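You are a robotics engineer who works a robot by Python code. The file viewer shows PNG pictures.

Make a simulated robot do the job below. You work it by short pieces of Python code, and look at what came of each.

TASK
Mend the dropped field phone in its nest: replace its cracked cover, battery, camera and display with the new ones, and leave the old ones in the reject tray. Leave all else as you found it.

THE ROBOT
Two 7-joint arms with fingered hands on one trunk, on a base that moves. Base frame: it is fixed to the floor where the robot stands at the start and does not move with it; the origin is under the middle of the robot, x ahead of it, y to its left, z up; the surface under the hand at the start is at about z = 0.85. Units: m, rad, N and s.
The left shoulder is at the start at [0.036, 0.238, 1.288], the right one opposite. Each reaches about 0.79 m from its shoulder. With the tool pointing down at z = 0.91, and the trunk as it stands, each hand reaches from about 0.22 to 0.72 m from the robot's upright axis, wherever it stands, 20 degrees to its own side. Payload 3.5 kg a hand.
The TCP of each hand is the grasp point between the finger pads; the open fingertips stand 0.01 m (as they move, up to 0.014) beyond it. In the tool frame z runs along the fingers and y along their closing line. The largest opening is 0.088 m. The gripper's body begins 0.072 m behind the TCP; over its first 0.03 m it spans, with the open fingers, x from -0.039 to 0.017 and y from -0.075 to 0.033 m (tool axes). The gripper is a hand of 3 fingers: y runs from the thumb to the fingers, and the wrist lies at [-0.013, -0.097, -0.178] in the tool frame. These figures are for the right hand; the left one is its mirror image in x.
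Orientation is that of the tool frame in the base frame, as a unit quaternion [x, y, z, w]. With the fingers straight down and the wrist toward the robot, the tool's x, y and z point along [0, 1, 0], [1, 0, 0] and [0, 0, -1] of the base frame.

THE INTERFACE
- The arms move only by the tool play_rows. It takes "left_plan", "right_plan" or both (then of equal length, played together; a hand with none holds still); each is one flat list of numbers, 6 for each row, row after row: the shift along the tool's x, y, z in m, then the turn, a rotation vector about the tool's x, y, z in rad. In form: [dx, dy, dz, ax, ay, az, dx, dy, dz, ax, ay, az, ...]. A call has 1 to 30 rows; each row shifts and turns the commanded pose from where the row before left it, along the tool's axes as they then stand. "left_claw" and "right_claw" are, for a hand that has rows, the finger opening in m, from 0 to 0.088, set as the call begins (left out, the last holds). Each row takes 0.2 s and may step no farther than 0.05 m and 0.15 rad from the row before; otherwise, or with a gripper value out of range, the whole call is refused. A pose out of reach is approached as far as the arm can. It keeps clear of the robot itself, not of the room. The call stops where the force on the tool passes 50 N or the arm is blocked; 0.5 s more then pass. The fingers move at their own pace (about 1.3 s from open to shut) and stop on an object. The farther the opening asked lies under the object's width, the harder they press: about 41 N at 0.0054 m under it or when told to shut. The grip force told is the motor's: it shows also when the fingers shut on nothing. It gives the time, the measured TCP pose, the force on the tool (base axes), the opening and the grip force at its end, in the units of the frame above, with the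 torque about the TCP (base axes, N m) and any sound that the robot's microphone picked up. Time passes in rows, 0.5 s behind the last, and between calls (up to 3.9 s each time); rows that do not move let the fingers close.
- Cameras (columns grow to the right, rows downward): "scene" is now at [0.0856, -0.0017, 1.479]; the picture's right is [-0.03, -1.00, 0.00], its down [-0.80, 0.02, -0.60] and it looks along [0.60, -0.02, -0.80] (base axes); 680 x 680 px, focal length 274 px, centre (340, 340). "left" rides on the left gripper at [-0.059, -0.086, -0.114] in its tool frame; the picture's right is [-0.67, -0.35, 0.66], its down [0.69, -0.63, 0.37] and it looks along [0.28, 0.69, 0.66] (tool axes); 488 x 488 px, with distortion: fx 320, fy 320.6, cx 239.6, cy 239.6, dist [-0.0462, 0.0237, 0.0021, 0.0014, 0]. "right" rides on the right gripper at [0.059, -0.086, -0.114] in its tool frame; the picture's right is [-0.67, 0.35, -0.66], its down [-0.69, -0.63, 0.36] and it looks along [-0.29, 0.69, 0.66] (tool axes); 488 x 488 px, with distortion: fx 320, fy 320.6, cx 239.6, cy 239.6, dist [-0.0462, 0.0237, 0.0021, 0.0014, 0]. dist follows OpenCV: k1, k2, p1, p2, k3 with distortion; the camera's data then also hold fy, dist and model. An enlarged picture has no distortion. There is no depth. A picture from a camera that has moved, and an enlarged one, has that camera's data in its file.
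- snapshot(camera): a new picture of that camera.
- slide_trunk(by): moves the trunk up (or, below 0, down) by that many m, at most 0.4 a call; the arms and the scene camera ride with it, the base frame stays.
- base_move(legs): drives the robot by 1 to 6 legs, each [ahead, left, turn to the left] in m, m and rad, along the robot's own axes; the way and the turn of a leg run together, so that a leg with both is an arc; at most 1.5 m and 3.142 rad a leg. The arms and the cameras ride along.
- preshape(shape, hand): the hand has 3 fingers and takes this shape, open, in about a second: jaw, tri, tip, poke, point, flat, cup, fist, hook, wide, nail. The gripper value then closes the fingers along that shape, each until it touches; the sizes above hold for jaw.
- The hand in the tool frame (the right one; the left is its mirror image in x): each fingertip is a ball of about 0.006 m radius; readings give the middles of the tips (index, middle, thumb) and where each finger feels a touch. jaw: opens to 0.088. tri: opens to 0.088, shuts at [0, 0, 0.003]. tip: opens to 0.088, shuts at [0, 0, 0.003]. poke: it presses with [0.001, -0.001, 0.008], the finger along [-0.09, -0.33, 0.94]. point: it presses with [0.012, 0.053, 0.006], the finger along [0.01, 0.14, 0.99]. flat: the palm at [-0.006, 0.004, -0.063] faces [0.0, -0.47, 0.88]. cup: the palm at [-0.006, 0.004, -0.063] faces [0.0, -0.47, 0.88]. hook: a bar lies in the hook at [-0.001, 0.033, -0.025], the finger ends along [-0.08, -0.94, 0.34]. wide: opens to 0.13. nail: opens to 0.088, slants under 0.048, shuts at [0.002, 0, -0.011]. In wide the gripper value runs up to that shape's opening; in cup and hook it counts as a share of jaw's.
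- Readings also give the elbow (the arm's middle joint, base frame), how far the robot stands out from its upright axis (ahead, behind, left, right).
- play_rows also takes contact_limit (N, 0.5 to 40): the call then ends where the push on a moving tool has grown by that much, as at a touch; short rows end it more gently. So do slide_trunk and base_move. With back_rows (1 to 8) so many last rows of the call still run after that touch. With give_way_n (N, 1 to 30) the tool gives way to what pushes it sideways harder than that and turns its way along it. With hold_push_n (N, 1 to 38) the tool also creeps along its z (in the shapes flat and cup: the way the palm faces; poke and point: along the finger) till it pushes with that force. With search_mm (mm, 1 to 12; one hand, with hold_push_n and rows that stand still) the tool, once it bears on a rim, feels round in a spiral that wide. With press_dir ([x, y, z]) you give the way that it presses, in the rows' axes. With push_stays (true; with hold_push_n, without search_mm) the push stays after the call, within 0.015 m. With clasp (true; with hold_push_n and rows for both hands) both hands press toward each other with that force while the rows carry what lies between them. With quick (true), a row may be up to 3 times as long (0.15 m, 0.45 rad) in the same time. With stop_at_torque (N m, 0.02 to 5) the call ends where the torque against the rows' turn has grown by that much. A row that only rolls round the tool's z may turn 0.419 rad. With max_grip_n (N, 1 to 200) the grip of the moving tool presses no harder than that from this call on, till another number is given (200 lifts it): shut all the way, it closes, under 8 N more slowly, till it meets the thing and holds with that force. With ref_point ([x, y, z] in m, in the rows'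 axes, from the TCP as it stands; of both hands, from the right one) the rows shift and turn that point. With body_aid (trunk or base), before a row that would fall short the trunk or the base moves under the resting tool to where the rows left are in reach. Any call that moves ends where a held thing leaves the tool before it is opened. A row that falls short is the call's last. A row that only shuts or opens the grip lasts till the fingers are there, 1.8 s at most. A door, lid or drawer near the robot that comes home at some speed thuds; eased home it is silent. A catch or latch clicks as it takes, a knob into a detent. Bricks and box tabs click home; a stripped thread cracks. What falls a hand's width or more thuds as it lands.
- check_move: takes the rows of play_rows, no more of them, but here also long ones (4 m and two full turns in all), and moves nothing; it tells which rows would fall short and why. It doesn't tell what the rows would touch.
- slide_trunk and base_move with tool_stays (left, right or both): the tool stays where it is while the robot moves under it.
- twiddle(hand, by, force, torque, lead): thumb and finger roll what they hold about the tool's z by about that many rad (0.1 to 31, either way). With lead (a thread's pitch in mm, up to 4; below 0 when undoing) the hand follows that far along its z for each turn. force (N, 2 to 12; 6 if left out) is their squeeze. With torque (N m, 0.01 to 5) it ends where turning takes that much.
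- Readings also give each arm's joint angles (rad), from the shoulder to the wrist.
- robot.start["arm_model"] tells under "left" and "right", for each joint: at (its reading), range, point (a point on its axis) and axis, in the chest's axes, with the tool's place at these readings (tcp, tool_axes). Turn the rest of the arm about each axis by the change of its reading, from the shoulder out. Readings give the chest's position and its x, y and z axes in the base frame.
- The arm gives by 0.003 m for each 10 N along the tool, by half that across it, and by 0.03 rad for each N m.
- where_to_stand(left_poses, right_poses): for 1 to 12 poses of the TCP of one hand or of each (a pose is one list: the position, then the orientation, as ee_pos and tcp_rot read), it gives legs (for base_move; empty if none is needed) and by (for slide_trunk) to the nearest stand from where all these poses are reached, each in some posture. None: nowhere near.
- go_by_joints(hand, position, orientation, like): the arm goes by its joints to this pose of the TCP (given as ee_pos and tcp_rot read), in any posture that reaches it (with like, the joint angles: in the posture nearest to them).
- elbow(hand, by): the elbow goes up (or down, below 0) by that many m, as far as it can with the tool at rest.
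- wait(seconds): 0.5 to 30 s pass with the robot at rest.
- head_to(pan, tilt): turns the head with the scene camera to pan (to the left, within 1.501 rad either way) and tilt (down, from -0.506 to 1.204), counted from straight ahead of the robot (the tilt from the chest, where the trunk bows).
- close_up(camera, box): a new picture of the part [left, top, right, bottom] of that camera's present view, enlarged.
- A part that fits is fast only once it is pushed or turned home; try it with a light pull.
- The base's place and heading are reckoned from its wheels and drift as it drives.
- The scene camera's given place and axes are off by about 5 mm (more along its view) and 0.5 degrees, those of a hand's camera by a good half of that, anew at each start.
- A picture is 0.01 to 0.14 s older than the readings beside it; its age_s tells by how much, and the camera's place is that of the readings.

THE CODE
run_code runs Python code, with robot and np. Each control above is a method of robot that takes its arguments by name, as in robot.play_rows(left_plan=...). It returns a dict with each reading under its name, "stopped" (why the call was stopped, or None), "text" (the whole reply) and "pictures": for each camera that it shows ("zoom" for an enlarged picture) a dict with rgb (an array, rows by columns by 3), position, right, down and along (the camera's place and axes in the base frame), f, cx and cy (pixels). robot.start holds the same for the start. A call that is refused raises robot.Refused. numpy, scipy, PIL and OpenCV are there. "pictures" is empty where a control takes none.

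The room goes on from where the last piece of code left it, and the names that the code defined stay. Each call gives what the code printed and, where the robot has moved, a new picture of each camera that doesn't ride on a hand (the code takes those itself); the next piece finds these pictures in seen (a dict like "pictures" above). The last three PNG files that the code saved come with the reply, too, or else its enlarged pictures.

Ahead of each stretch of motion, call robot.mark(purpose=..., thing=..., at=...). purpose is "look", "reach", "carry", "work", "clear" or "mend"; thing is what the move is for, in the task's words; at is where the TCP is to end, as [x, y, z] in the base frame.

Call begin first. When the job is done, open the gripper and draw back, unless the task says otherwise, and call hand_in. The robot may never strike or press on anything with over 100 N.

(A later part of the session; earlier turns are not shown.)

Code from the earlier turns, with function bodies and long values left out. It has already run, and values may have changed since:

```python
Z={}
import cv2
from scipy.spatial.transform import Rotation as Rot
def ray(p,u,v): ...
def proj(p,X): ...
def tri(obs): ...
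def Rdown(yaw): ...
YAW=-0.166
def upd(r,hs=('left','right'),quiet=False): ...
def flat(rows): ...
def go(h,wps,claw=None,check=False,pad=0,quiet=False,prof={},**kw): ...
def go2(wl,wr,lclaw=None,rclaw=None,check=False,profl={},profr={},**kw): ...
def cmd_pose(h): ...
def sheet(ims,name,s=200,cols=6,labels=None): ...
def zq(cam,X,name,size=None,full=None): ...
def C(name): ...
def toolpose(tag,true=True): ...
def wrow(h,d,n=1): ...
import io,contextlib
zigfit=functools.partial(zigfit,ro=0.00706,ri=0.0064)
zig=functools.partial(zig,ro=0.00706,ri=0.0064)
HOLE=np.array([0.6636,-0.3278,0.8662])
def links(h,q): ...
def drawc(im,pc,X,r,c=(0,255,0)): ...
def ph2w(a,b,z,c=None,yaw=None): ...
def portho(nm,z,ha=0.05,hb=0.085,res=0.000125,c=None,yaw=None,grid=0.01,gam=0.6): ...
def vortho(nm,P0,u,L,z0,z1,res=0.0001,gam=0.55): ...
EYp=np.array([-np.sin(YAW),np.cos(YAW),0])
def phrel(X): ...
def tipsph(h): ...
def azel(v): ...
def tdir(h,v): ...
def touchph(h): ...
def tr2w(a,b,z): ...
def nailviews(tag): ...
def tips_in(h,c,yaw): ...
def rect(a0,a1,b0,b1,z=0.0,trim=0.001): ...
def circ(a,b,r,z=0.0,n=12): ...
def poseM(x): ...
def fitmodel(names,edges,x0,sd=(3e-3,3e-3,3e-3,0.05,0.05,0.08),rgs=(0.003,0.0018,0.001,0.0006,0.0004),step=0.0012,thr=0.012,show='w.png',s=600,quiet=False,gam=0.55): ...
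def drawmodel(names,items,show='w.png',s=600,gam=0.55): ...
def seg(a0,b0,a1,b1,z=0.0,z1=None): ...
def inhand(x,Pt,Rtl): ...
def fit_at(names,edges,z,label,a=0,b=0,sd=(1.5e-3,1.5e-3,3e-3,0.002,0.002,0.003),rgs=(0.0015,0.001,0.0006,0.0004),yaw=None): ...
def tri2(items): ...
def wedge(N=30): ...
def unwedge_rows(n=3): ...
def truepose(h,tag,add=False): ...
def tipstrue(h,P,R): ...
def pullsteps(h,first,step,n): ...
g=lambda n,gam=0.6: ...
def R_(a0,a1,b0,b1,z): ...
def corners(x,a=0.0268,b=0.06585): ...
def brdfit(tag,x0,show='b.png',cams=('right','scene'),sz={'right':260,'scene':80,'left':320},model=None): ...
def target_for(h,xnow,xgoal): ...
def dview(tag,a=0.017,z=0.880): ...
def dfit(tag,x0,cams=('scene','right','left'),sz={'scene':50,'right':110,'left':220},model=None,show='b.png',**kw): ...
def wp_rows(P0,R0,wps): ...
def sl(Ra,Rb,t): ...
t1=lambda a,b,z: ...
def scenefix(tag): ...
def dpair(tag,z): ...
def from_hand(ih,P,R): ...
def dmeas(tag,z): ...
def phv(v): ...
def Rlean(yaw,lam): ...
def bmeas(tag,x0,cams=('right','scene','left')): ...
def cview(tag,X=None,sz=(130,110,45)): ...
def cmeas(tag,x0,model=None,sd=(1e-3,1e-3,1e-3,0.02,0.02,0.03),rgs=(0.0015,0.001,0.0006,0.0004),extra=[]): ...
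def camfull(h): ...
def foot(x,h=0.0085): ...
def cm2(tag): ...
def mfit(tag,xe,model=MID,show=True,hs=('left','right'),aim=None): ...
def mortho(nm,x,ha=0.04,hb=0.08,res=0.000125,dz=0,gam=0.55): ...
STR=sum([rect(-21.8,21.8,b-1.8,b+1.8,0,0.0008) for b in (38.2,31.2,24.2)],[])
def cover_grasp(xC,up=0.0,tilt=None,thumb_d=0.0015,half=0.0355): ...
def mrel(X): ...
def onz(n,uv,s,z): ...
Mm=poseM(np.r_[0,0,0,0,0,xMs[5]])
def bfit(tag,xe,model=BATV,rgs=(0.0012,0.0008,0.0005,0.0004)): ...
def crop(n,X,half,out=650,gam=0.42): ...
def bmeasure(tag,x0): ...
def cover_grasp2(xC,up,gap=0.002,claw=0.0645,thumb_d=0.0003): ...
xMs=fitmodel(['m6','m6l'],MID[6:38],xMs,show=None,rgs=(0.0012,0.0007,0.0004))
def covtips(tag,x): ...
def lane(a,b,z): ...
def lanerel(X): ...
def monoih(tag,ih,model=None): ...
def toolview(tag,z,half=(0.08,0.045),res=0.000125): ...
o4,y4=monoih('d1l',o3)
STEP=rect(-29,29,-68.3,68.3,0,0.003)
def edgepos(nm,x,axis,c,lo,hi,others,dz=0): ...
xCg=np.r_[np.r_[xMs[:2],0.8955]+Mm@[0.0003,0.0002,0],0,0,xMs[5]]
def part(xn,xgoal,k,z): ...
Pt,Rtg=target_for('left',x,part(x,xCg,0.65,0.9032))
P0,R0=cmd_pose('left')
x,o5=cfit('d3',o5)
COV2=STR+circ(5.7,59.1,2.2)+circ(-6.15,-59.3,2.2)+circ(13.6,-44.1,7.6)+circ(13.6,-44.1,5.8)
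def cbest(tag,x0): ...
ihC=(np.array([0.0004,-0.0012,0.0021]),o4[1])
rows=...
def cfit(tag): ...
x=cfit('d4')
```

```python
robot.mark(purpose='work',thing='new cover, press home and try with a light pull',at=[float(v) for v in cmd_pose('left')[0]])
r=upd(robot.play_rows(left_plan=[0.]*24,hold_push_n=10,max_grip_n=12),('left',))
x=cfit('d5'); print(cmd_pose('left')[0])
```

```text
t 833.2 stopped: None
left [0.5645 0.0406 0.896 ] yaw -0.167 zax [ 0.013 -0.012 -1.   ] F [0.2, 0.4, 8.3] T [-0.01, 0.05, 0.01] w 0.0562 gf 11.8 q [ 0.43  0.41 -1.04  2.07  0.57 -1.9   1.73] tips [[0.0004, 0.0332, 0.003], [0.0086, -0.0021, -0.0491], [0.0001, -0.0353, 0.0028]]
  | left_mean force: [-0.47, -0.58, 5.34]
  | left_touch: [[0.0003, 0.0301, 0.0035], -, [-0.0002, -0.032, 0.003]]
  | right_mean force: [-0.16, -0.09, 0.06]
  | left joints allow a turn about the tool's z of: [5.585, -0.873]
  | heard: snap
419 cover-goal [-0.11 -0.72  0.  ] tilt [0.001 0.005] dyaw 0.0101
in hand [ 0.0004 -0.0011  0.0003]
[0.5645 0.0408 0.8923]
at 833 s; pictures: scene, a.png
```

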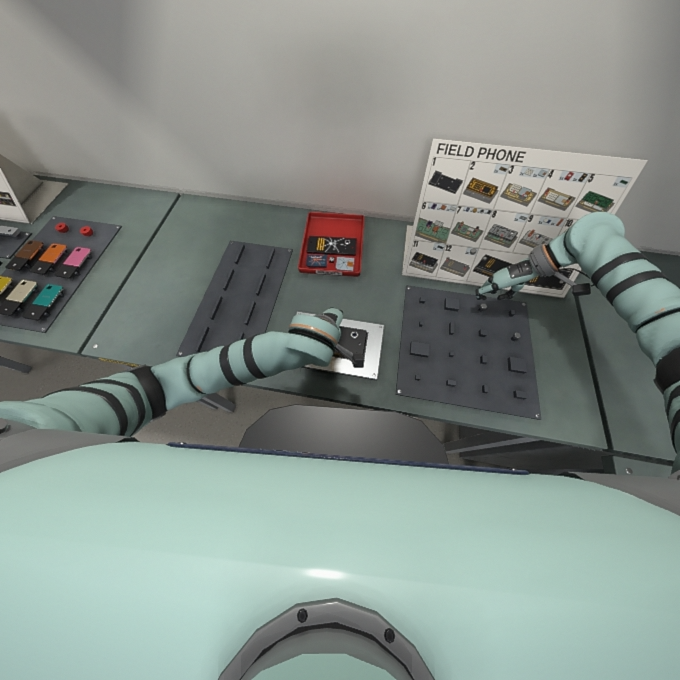

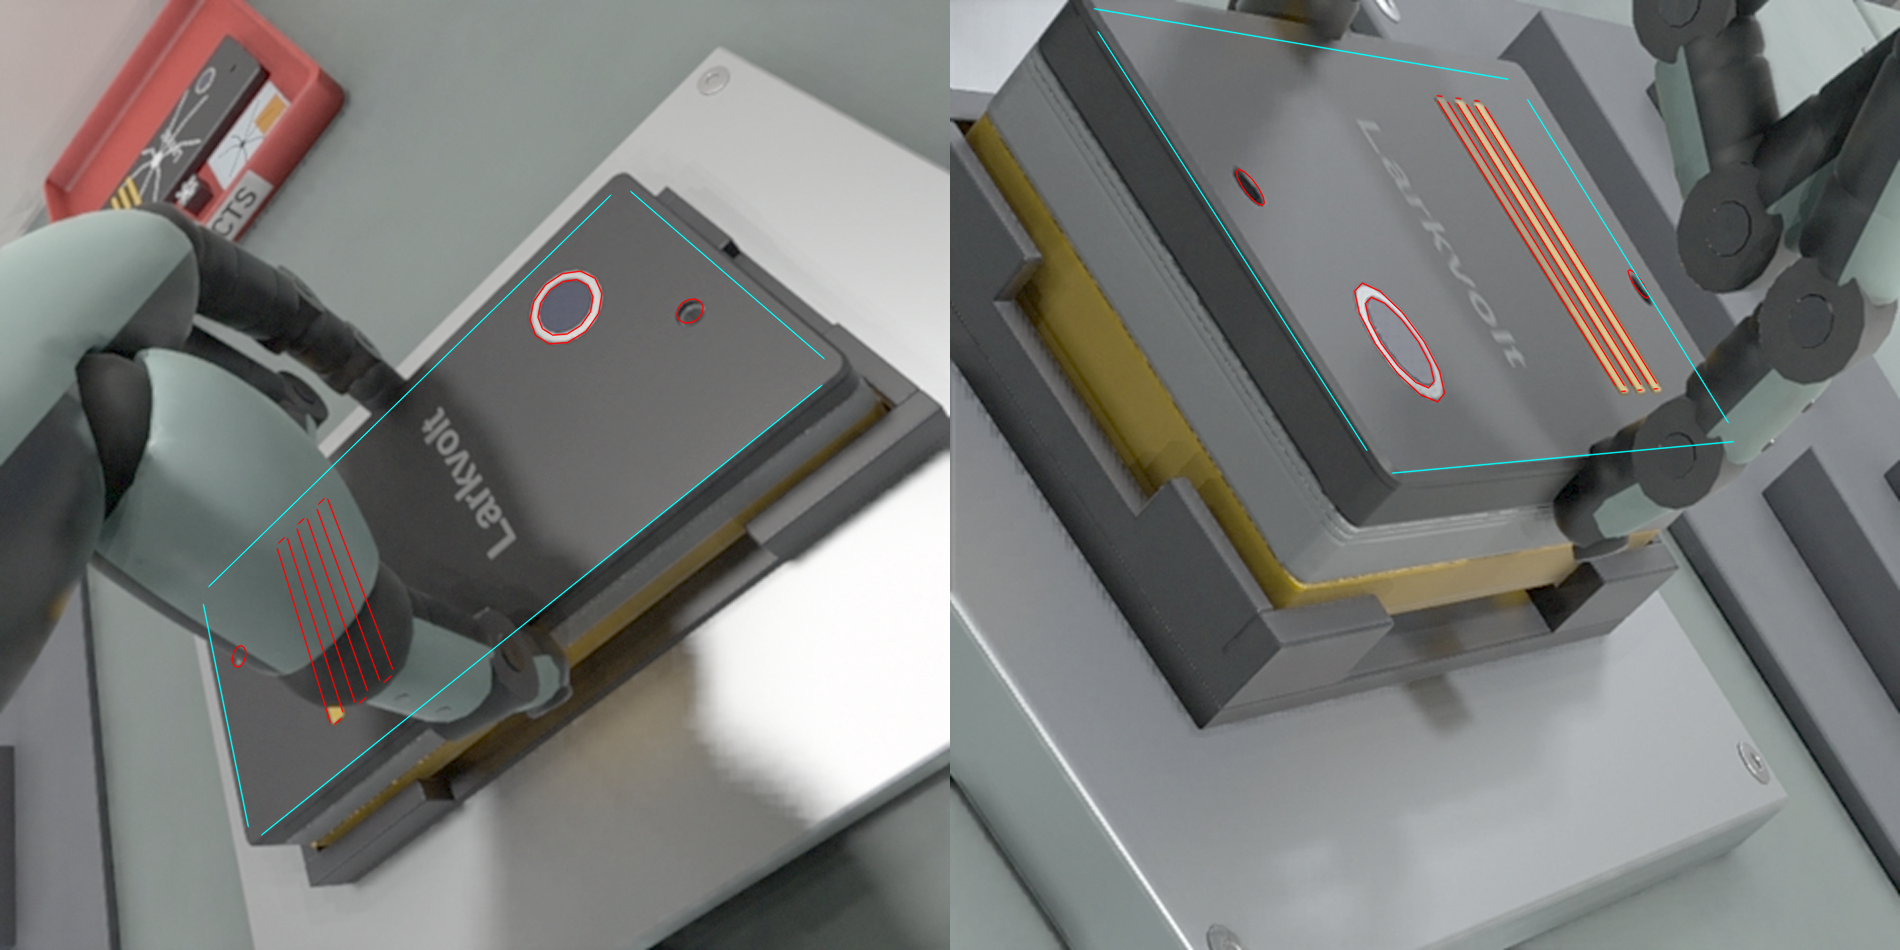

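```python
r=upd(robot.play_rows(left_plan=wrow('left',[0,0,0.0052],2)+[0.]*12),('left',))
x=cfit('d6'); print(cmd_pose('left')[0])
```

```text
t 834.0 stopped: None
left [0.5639 0.042  0.8962] yaw -0.168 zax [ 0.011 -0.009 -1.   ] F [-1.9, -1.4, -1.6] T [0.01, 0.01, -0.01] w 0.0568 gf 12.0 q [ 0.43  0.41 -1.03  2.08  0.58 -1.91  1.73] tips [[0.0003, 0.0324, 0.0028], [0.0086, -0.0021, -0.0491], [0.0001, -0.0353, 0.0028]]
  | left_mean force: [-2.65, -1.15, -1.18]
  | left_touch: [[0.0, 0.0283, 0.0032], -, [-0.0003, -0.0334, 0.0021]]
  | right_mean force: [-0.02, 0.08, 0.0]
  | left joints allow a turn about the tool's z of: [5.585, -0.873]
417 cover-goal [ 0.31 -0.41  0.1 ] tilt [0.001 0.001] dyaw 0.0033
in hand [-0.0003 -0.0009  0.0028]
[0.5645 0.041  0.8973]
at 834 s; pictures: scene, a.png
```

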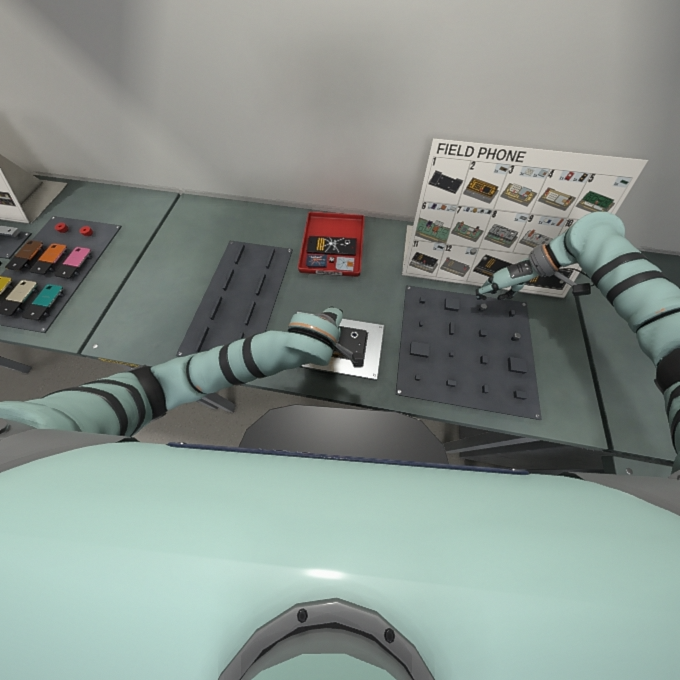

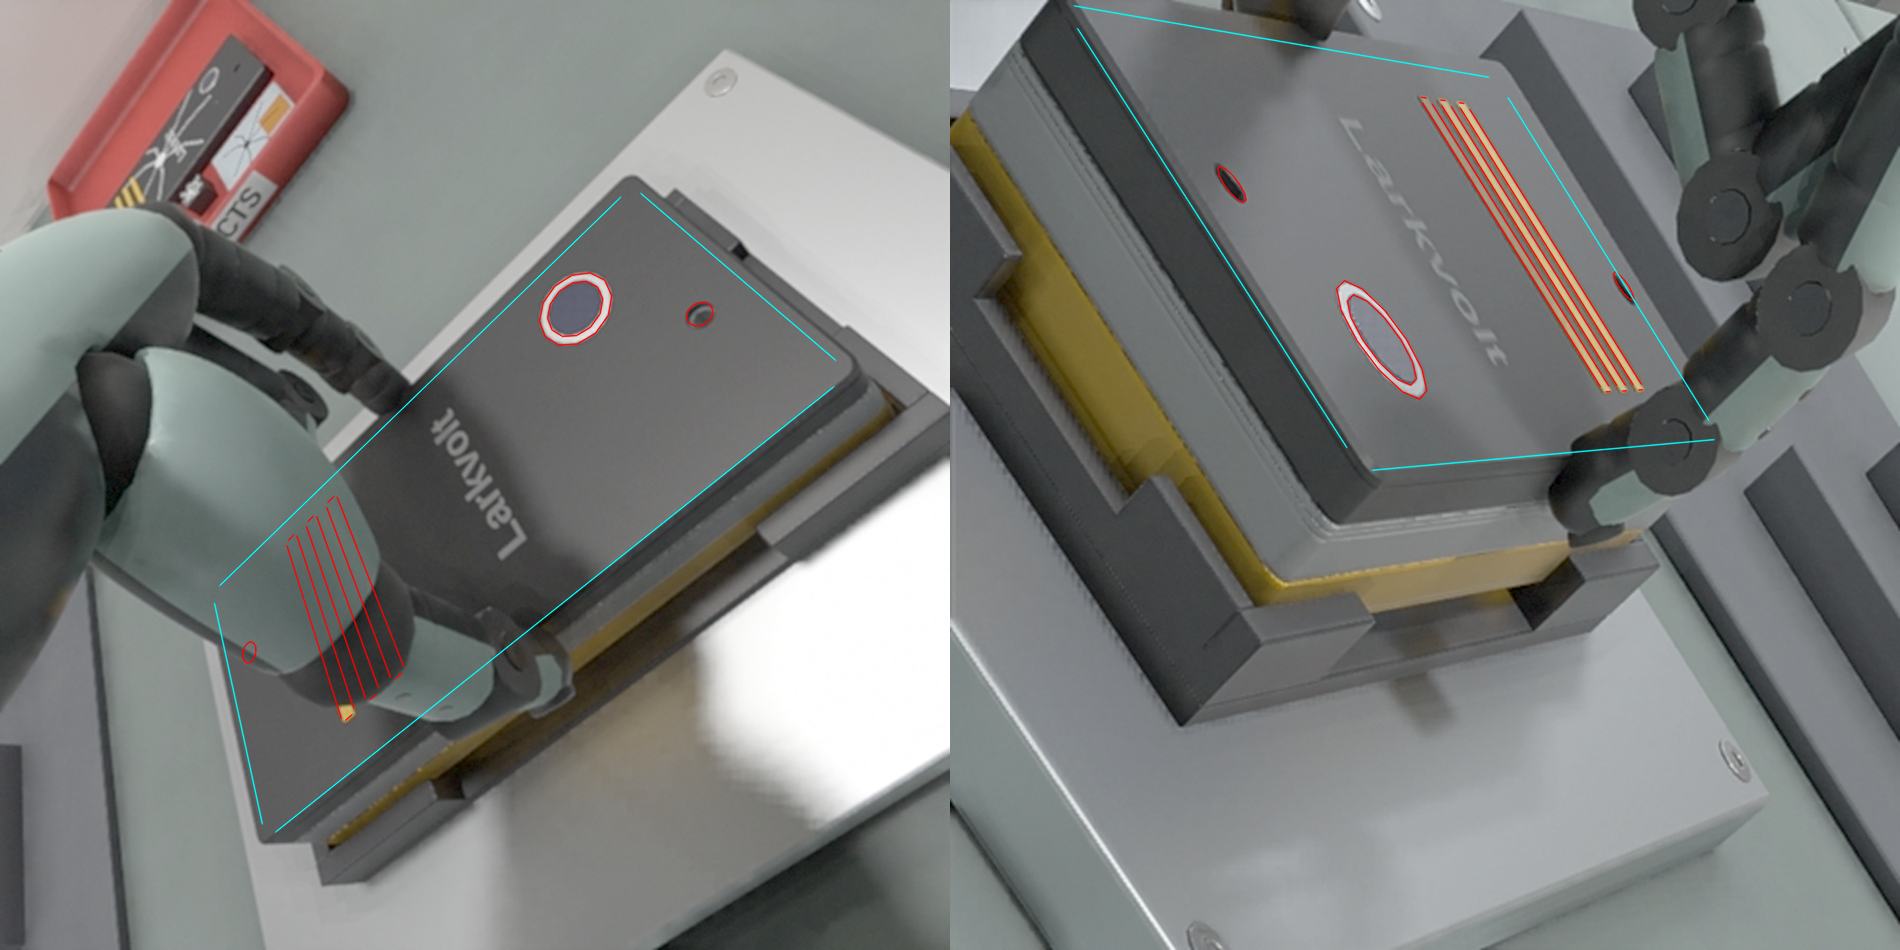

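```python
robot.mark(purpose='clear',thing='new cover',at=[0.62,0.30,0.94])
r=upd(robot.play_rows(left_plan=[0.]*6,left_claw=0.07),('left',),True)
r=upd(robot.preshape(shape='tip',hand='right'),('right',))
P0,R0=cmd_pose('left'); LV=np.array([0.62,0.30,0.935])
wl=[(P0+[0,0,0.04],R0),(LV,Rdown(-1.55))]
wr=[(np.r_[HOLE[:2],0.888],Rdown(1.6))]
go2(wl,wr,check=True)
robot.mark(purpose='reach',thing='right thumb screw in its holder',at=[float(HOLE[0]),float(HOLE[1]),0.8753])
r=go2(wl,wr,rclaw=0.024,profl=dict(v=0.035,v0=0.008,v1=0.006,a=0.009,blend=0.025))
truepose('right','e1R'); truepose('left','e1L')
X=np.r_[HOLE[:2],0.8745]; zq('right',X,'e1r',110); zq('scene',X,'e1s',30)
Y,ph,v1=zig('e1r',X,search=0.003); Ys,phs,v2=zig('e1s',X,search=0.003)
print(tri([(C('e1r'),*proj(C('e1r'),Y)[0]),(C('e1s'),*proj(C('e1s'),Ys)[0])]))
zq('scene',ph2w(0,0,0.8955),'e1'); zq('left',ph2w(0,0,0.8955),'e1l',150); zq('right',ph2w(0,0,0.8955),'e1rr',95)
xCs=fitmodel(['e1','e1l','e1rr'],COV2,x,show='a.png',s=650,rgs=(0.001,0.0006,0.0004)); print(phrel(xCs[:3]),xCs[5]-YAW)
sheet([g('e1r'),g('e1s'),v1,v2],'b.png',450,4)
```

```text
t 836.3 stopped: None
right [ 0.6634 -0.3304  0.8995] yaw 1.595 zax [-0.002  0.002 -1.   ] F [0.2, 0.3, 0.2] T [-0.01, -0.02, 0.02] w 0.0813 gf 0.0 q [ 0.65  0.88 -0.59  1.11  2.24 -1.7  -1.09] tips [[-0.0004, 0.0452, 0.0028], [-0.0069, -0.0033, -0.0395], [0.0009, -0.0476, 0.0022]]
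16 every row is in reach
left fingertips at the last pose, as now bent (base frame): [[0.621, 0.259, 0.931], [0.628, 0.303, 0.975], [0.619, 0.342, 0.933]]
right fingertips at the last pose, as now bent (base frame): [[0.662, -0.279, 0.886], [0.671, -0.331, 0.928], [0.665, -0.379, 0.887]]
t 841.5 stopped: None
left [0.62   0.2993 0.9331] yaw -1.553 zax [ 0.002  0.    -1.   ] F [0.3, 0.2, -0.2] T [0.0, -0.01, 0.01] w 0.0694 gf 0.1 q [ 0.58  1.3  -0.9   1.74  2.24 -1.1  -0.94] tips [[0.0001, 0.0409, 0.0041], [0.0081, -0.0037, -0.0399], [-0.0001, -0.0415, 0.0017]]
right [ 0.6647 -0.3287  0.8877] yaw 1.595 zax [-0.002 -0.    -1.   ] F [0.7, 0.6, -1.0] T [0.0, -0.01, 0.02] w 0.0244 gf 0.0 q [ 0.65  0.86 -0.59  1.07  2.22 -1.69 -1.12] tips [[0.0007, 0.0184, 0.0026], [-0.0063, -0.0034, -0.0383], [-0.0006, -0.0189, 0.0026]]
  | left joints allow a turn about the tool's z of: [3.491, -0.698]
  | right joints allow a turn about the tool's z of: [4.189, -2.967]
e1R right 0 bolts; true TCP (phone frame) [ 0.1609 -0.3489  0.8859] cmd [ 0.1609 -0.3474  0.887 ]
e1L left 4 bolts; true TCP (phone frame) [0.0152 0.2638 0.9351] cmd [0.014  0.2649 0.935 ]
e1r phase 9.0 centre [ 0.661  -0.3291  0.8745] contrast 4.54
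e1s phase 9.0 centre [ 0.6626 -0.3273  0.8745] contrast 4.13
(array([ 0.6624, -0.3279,  0.8734]), [0.8, 0.8])
fit [0.5634 0.0414 0.8957] tilt [ 0.001 -0.001] yaw -0.1691 sd [0.12 0.04 0.04] [0.001 0.002 0.002] inl 596/735/900
[0.0009 0.0005 0.8957] -0.0031133134815348185
at 842 s; pictures: scene, a.png, b.png
```

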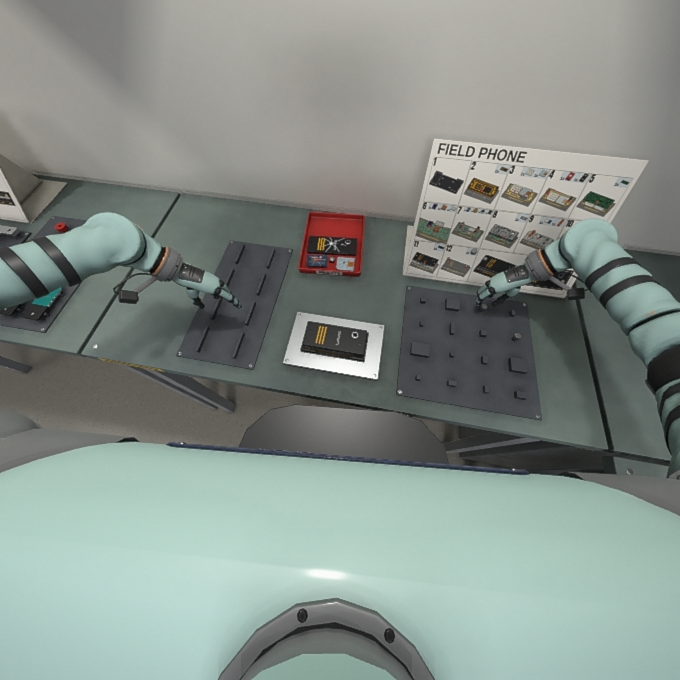

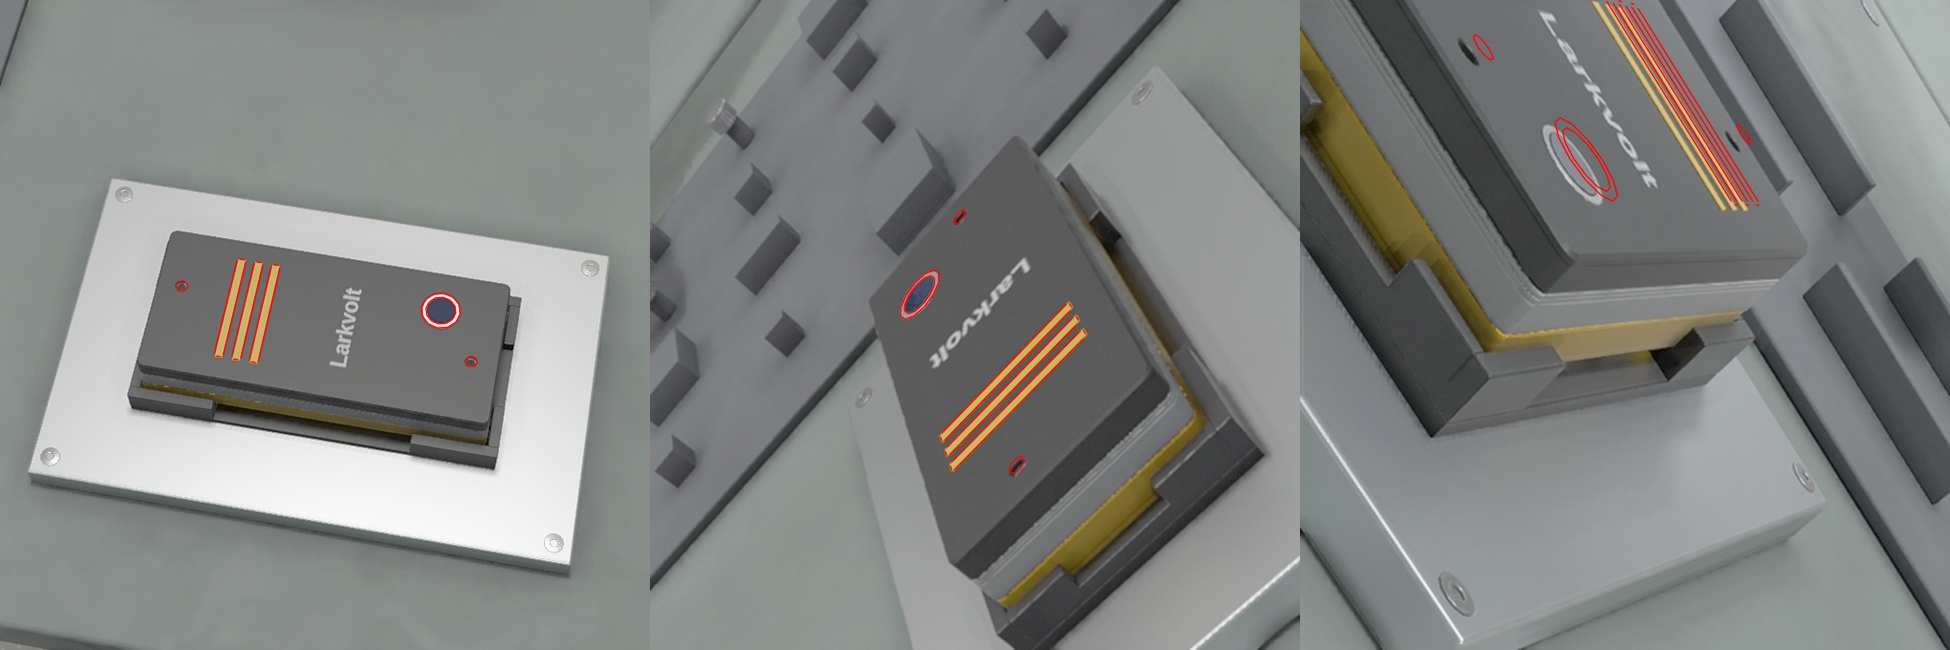

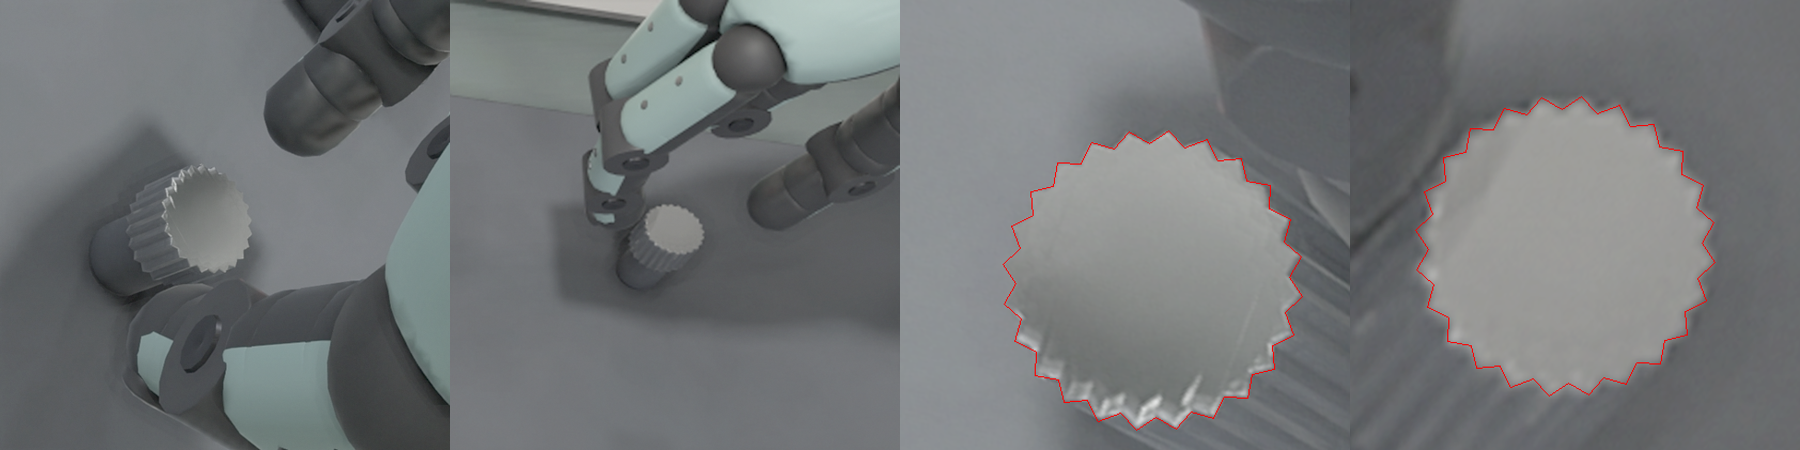

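```python
Pt,Rtt=toolpose('e1R'); pc=C('e1r'); o=pc['position']
for dz in (0.013,0.014,0.015):
    Yz=o+(Y-o)*(Pt[2]-dz-o[2])/(Y[2]-o[2]); print(dz,(Yz-Pt).round(4))
P0,R0=cmd_pose('right'); print(P0)
Yz=o+(Y-o)*(Pt[2]-0.0138-o[2])/(Y[2]-o[2]); d=Yz-Pt
G=P0+d+[0,0,0.0008]; G[:2]=0.5*(G[:2]+[0.6630,-0.3275]); print(G)
r=go('right',[(G,Rdown(1.6))],prof=dict(v=0.005,v0=0.004,v1=0.002,a=0.002),contact_limit=3)
zq('right',X,'e2r',110); zq('scene',X,'e2s',30)
Pt,Rtt=toolpose('e2r'); Y,ph,v1=zig('e2r',np.r_[X[:2],Pt[2]-0.0008],search=0.004); xz,vis=zigfit('e2r',Y,ph); print('in tool',Rtt.T@(Y-Pt),Rtt.T@(xz[:3]-Pt))
sheet([g('e2r'),g('e2s'),v1],'b.png',500,3)
```

```text
0.013 [-0.0017  0.0017 -0.013 ]
0.014 [-0.0013  0.0024 -0.014 ]
0.015 [-0.0008  0.0031 -0.015 ]
[ 0.6637 -0.3282  0.887 ]
[ 0.6627 -0.3267  0.874 ]
t 842.7 stopped: None
right [ 0.6618 -0.3274  0.8754] yaw 1.595 zax [-0.002 -0.    -1.   ] F [-0.3, -0.4, 0.0] T [0.0, -0.03, -0.01] w 0.0244 gf 0.1 q [ 0.64  0.84 -0.59  1.04  2.2  -1.67 -1.15] tips [[0.0007, 0.0184, 0.0026], [-0.0063, -0.0034, -0.0383], [-0.0006, -0.0189, 0.0026]]
  | right joints allow a turn about the tool's z of: [4.189, -2.793]
e2r phase 9.0 centre [ 0.6624 -0.3269  0.8739] contrast 5.40
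e2r centre [ 0.6621 -0.3274  0.8745] tilt [ 0.001 -0.009] sd [0.0002 0.0003 0.0004 0.0066 0.0069] n 45
in tool [-0.0005  0.0008  0.0008] [-0.0003  0.0004  0.0003]
at 843 s; pictures: scene, b.png
```

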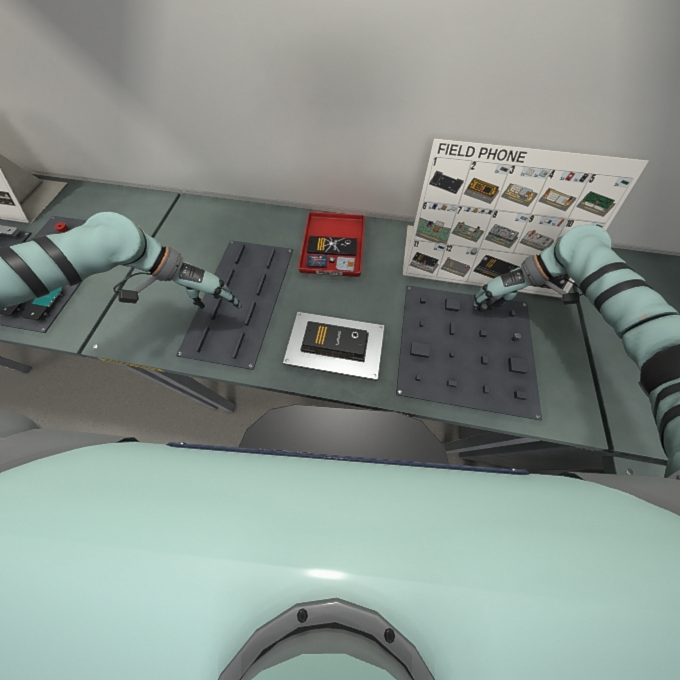

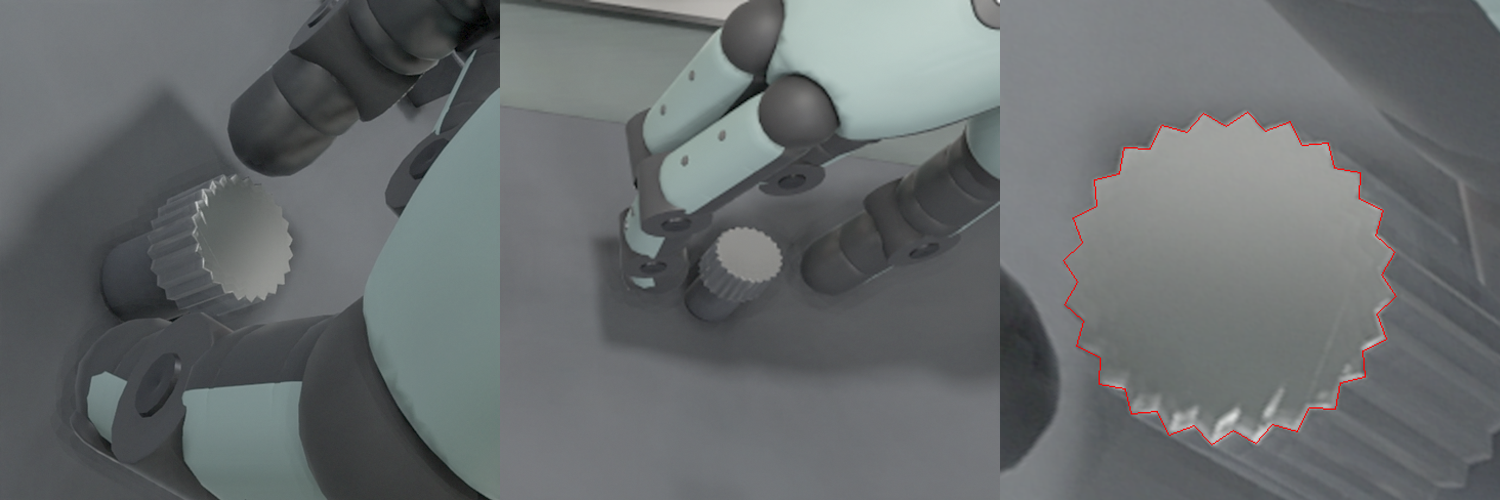

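```python
r=upd(robot.play_rows(right_plan=[0.]*18,right_claw=0.0,max_grip_n=6),('right',))
Mc=poseM(np.r_[0,0,0,0,0,xCs[5]]); HR=xCs[:3]+Mc@[-0.00615,-0.0593,0]; HL=xCs[:3]+Mc@[0.0057,0.0591,0]; print(HR,HL)
robot.mark(purpose='carry',thing='right thumb screw',at=[float(HR[0]),float(HR[1]),0.907])
P0,R0=cmd_pose('right'); RS=Rdown(2.2)
wps=[(P0+[0,0,0.035],R0),(np.array([0.60,-0.17,0.945]),Rdown(1.9)),(np.r_[HR[:2],0.94],RS),(np.r_[HR[:2],0.9155],RS)]
pf=dict(v=0.035,v0=0.003,v1=0.003,a=0.006,blend=0.018)
go('right',wps,check=True,prof=pf)
r=go('right',wps,prof=pf)
def smeas(tag,Hh,zt=None):
    for h in ('left','right'):
        with contextlib.redirect_stdout(io.StringIO()): truepose(h,tag+h[0].upper())
    P,R=toolpose(tag+'R'); X=P+R@[0,0,0.0006]
    if zt is not None: X[2]=zt
    zq('right',X+[0,0,-0.006],tag+'r',110); zq('scene',X+[0,0,-0.006],tag+'s',24); zq('left',X+[0,0,-0.006],tag+'l',50)
    with contextlib.redirect_stdout(io.StringIO()): Y,ph,_=zig(tag+'r',X,search=0.003); x,vis=zigfit(tag+'r',Y,ph)
    ax=Rot.from_rotvec([x[3],x[4],0]).apply([0,0,-1.]); tip=x[:3]+0.0138*ax
    print('head',x[:3].round(4),'tilt',x[3:5].round(3),'in tool',(R.T@(x[:3]-P)*1000).round(1),'tip-hole mm',((tip-Hh)*1000).round(2),'phase %.1f'%(np.degrees(x[5])%15))
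    ims=[]
    for n in (tag+'r',tag+'s',tag+'l'):
        im=cv2.resize(g(n,0.5),(650,650),interpolation=cv2.INTER_CUBIC); k=650/Z[n]['rgb'].shape[0]; t=np.linspace(0,2*np.pi,30)
        for c,rad,col in ((Hh,0.0022,(0,255,255)),(tip,0.0015,(255,0,0)),(x[:3],0.007,(255,0,0))):
            u=(proj(C(n),c+rad*np.stack([np.cos(t),np.sin(t),0*t],1))+0.5)*k-0.5; cv2.polylines(im,[np.round(u*8).astype(np.int32)],True,col,1,cv2.LINE_AA,3)
        ims.append(im)
    sheet(ims,'a.png',650,3); return x,tip
xs,tip=smeas('f1',HR)
```

```text
t 844.5 stopped: None
right [ 0.662  -0.3274  0.8754] yaw 1.595 zax [-0.002 -0.    -1.   ] F [1.0, -0.8, -1.1] T [-0.01, -0.02, -0.01] w 0.0104 gf 6.1 q [ 0.64  0.84 -0.59  1.04  2.2  -1.67 -1.15] tips [[0.0008, 0.0097, 0.0024], [-0.0066, -0.0029, -0.0453], [0.0005, -0.0124, 0.0022]]
  | left_mean force: [-0.08, -0.01, 0.0]
  | right_mean force: [-0.03, 0.13, -0.03]
  | right_touch: [[-0.0003, 0.0066, 0.0034], -, [-0.0009, -0.0069, 0.0017]]
  | right joints allow a turn about the tool's z of: [4.189, -2.793]
[ 0.5473 -0.0161  0.8957] [0.5789 0.0987 0.8957]
18 every row is in reach
right fingertips at the last pose, as now bent (base frame): [[0.541, -0.009, 0.913], [0.555, -0.014, 0.962], [0.555, -0.026, 0.914]]
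t 848.6 stopped: None
right [ 0.5486 -0.0155  0.9166] yaw 2.197 zax [-0.003 -0.003 -1.   ] F [-0.4, 0.1, 0.6] T [0.01, -0.01, -0.01] w 0.0104 gf 5.9 q [ 0.77  0.5  -0.95  1.67  2.   -1.69 -0.68] tips [[0.0008, 0.0097, 0.0024], [-0.0074, -0.0017, -0.0492], [0.0005, -0.0124, 0.0022]]
  | right_touch: [[0.0, 0.0062, 0.0026], -, [-0.0001, -0.0064, 0.0022]]
  | right joints allow a turn about the tool's z of: [2.618, -3.491]
head [ 0.5482 -0.0135  0.9153] tilt [-0.016 -0.01 ] in tool [-1.9  0.8  0.9] tip-hole mm [0.96 2.38 5.78] phase 14.1
at 849 s; pictures: scene, a.png
```

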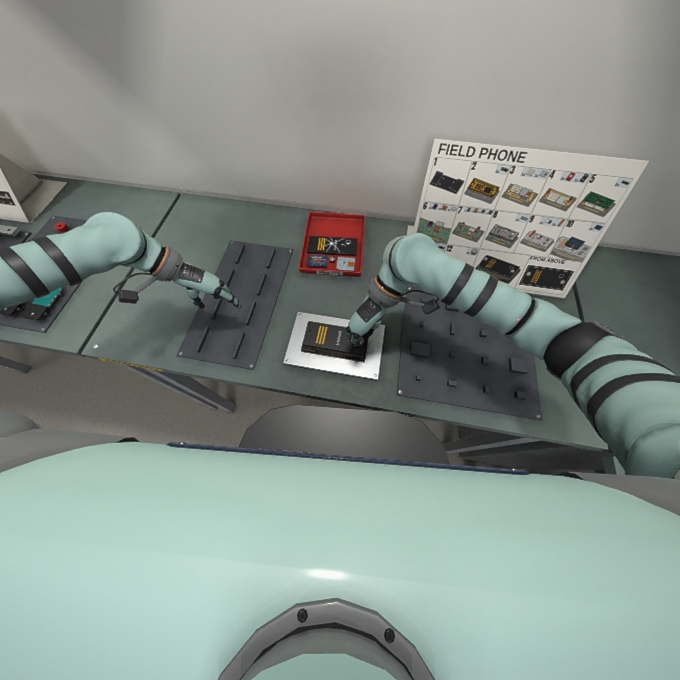

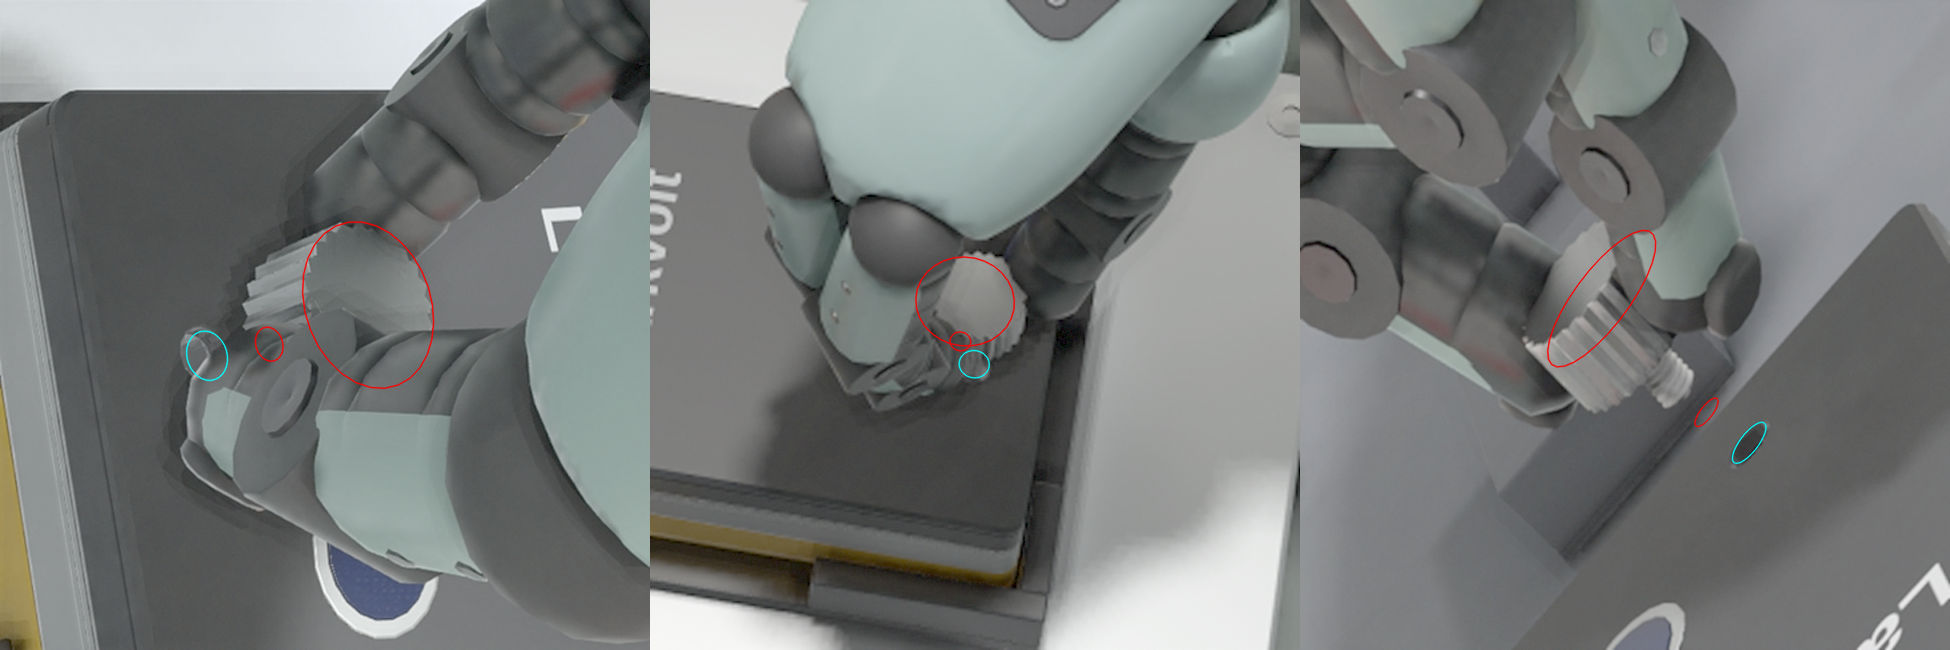

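```python
Xt,e=tri2([('f1r',(368,303),650),('f1s',(329,296),650),('f1l',(277,285),650)]); print(Xt,e)
def raypt(n,uv,s,X):
    k=Z[n]['rgb'].shape[0]/s; o,d=ray(C(n),(uv[0]+0.5)*k-0.5,(uv[1]+0.5)*k-0.5); t=(X[1]-o[1])/d[1]; return o+t*d
print(raypt('f1l',(379,391),650,Xt)-Xt, raypt('f1l',(277,285),650,Xt)-Xt)
print('hole: right',onz('f1r',(201,351),650,0.8957),'left',onz('f1l',(450,444),650,0.8957),HR)
P,R=toolpose('f1R'); print(R.T@(Xt-P),P,cmd_pose('right')[0])
```

```text
[ 0.5484 -0.0153  0.917 ] [0.3, 0.2, 0.4]
[ 0.0003 -0.     -0.013 ] [ 0.0004 -0.      0.    ]
hole: right [ 0.5468 -0.0165  0.8957] left [ 0.5474 -0.0157  0.8957] [ 0.5473 -0.0161  0.8957]
[-0.0009 -0.0008 -0.0008] [ 0.5471 -0.0152  0.9163] [ 0.5475 -0.0162  0.916 ]
at 849 s; pictures: scene
```

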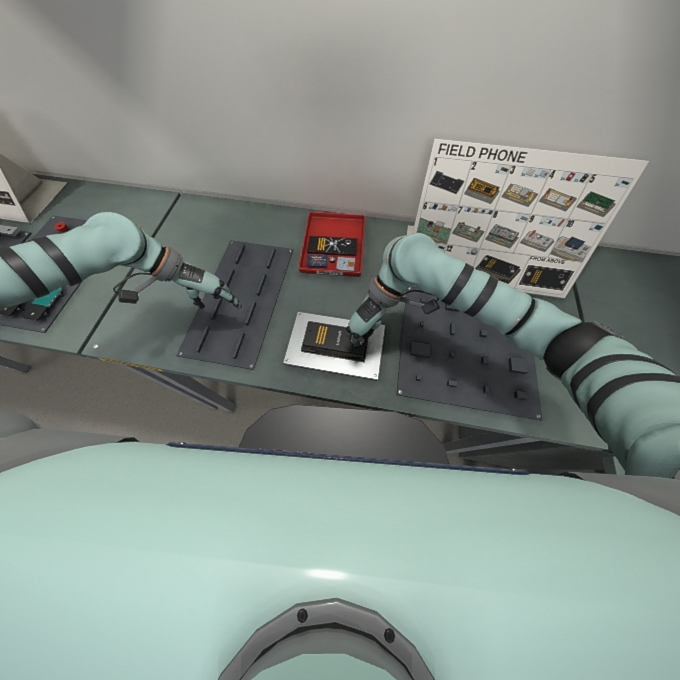

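```python
r=upd(robot.play_rows(right_plan=wrow('right',[-0.0008,-0.0005,-0.0035],1)+wrow('right',[-0.0002,-0.0002,-0.0025],1)+wrow('right',[0,0,-0.001],1)),('right',))
def smeas(tag,Hh,X0,tipL=0.013):
    for h in ('left','right'):
        with contextlib.redirect_stdout(io.StringIO()): truepose(h,tag+h[0].upper())
    X=np.array(X0,float)
    zq('right',X+[0,0,-0.006],tag+'r',100); zq('scene',X+[0,0,-0.006],tag+'s',20); zq('left',X+[0,0,-0.008],tag+'l',36)
    with contextlib.redirect_stdout(io.StringIO()) as f:
        Yr,ph,_=zig(tag+'r',X,search=0.0025); Ys,phs,_=zig(tag+'s',X,search=0.0025)
    Xt,e=tri([(C(tag+'r'),*proj(C(tag+'r'),Yr)[0]),(C(tag+'s'),*proj(C(tag+'s'),Ys)[0])])
    tip=Xt-[0,0,tipL]; print('head',Xt.round(4),e,'tip-hole mm',((tip-Hh)*1000).round(2),'phase',ph,phs)
    ims=[]
    for n in (tag+'r',tag+'s',tag+'l'):
        im=cv2.resize(g(n,0.5),(650,650),interpolation=cv2.INTER_CUBIC); k=650/Z[n]['rgb'].shape[0]; t=np.linspace(0,2*np.pi,30)
        for c,rad,col in ((Hh,0.0022,(0,255,255)),(tip,0.0018,(255,0,0)),(Xt,0.007,(255,0,0))):
            u=(proj(C(n),c+rad*np.stack([np.cos(t),np.sin(t),0*t],1))+0.5)*k-0.5; cv2.polylines(im,[np.round(u*8).astype(np.int32)],True,col,1,cv2.LINE_AA,3)
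        ims.append(im)
    sheet(ims,'a.png',650,3); return Xt
Xt=smeas('f2',HR,np.r_[HR[:2],0.910])
```

```text
t 849.9 stopped: None
right [ 0.5473 -0.0176  0.9097] yaw 2.197 zax [-0.003 -0.003 -1.   ] F [0.4, -0.9, -0.5] T [0.02, 0.0, -0.02] w 0.0104 gf 6.0 q [ 0.75  0.5  -0.95  1.66  1.98 -1.68 -0.7 ] tips [[0.0008, 0.0097, 0.0024], [-0.0074, -0.0017, -0.0492], [0.0005, -0.0124, 0.0022]]
  | right_touch: [[0.0005, 0.0053, 0.0033], -, [-0.0012, -0.0068, 0.0024]]
  | right joints allow a turn about the tool's z of: [2.618, -3.491]
head [ 0.5478 -0.0169  0.9097] [0.0, 0.0] tip-hole mm [ 0.47 -0.86  0.97] phase 14.25 0.0
at 850 s; pictures: scene, a.png
```

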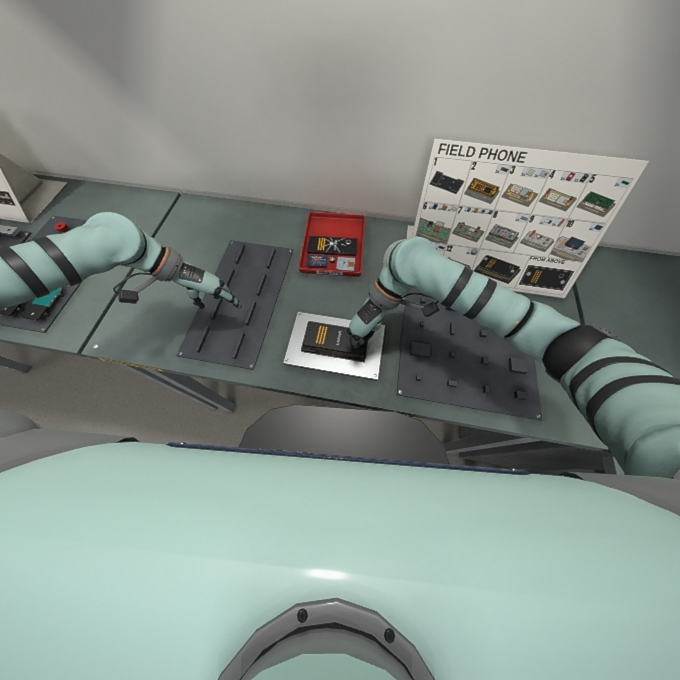

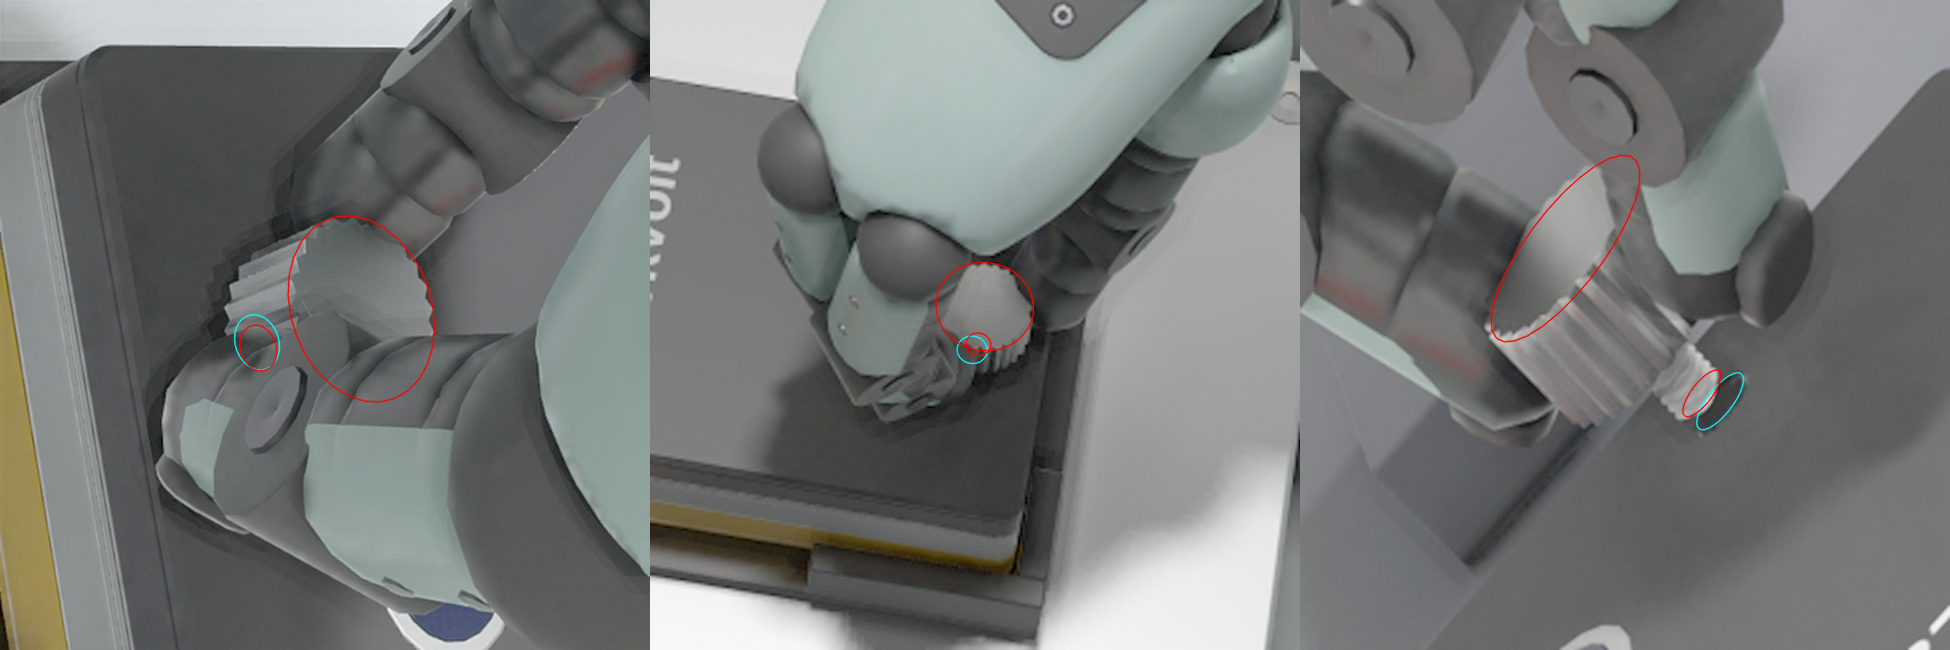

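```python
rows=sum([wrow('right',np.array(d)*1e-3,1) for d in ((-0.35,0.65,0),(0,0,-0.4),(0,0,-0.7),(0,0,-0.9),(0,0,-1),(0,0,-1),(0,0,-1))],[])
r=upd(robot.play_rows(right_plan=rows,contact_limit=2.5),('right',))
Xt=smeas('f3',HR,np.r_[HR[:2],0.907])
```

```text
t 852.1 stopped: stopped in row 7 (right hand): the force on the tool changed by as much as was asked; the commanded pose now lies on the row's line, as far along as the tool got
right [ 0.5478 -0.0146  0.9054] yaw 2.197 zax [-0.003 -0.003 -1.   ] F [0.6, -0.4, 0.8] T [0.06, 0.03, 0.0] w 0.0098 gf 6.4 q [ 0.75  0.49 -0.96  1.65  1.97 -1.68 -0.71] tips [[0.0007, 0.0103, 0.0029], [-0.0074, -0.0017, -0.0492], [0.0004, -0.0123, 0.0032]]
  | right_touch: [[0.0008, 0.0069, 0.0039], -, [-0.0005, -0.0074, 0.0021]]
  | right joints allow a turn about the tool's z of: [2.618, -3.491]
  | stopped in row 7 (right hand): the force on the tool changed by as much as was asked; the commanded pose now lies on the row's line, as far along as the tool got
head [ 0.5472 -0.016   0.9061] [0.1, 0.1] tip-hole mm [-0.17  0.01 -2.63] phase 9.75 9.75
at 852 s; pictures: scene, a.png
```

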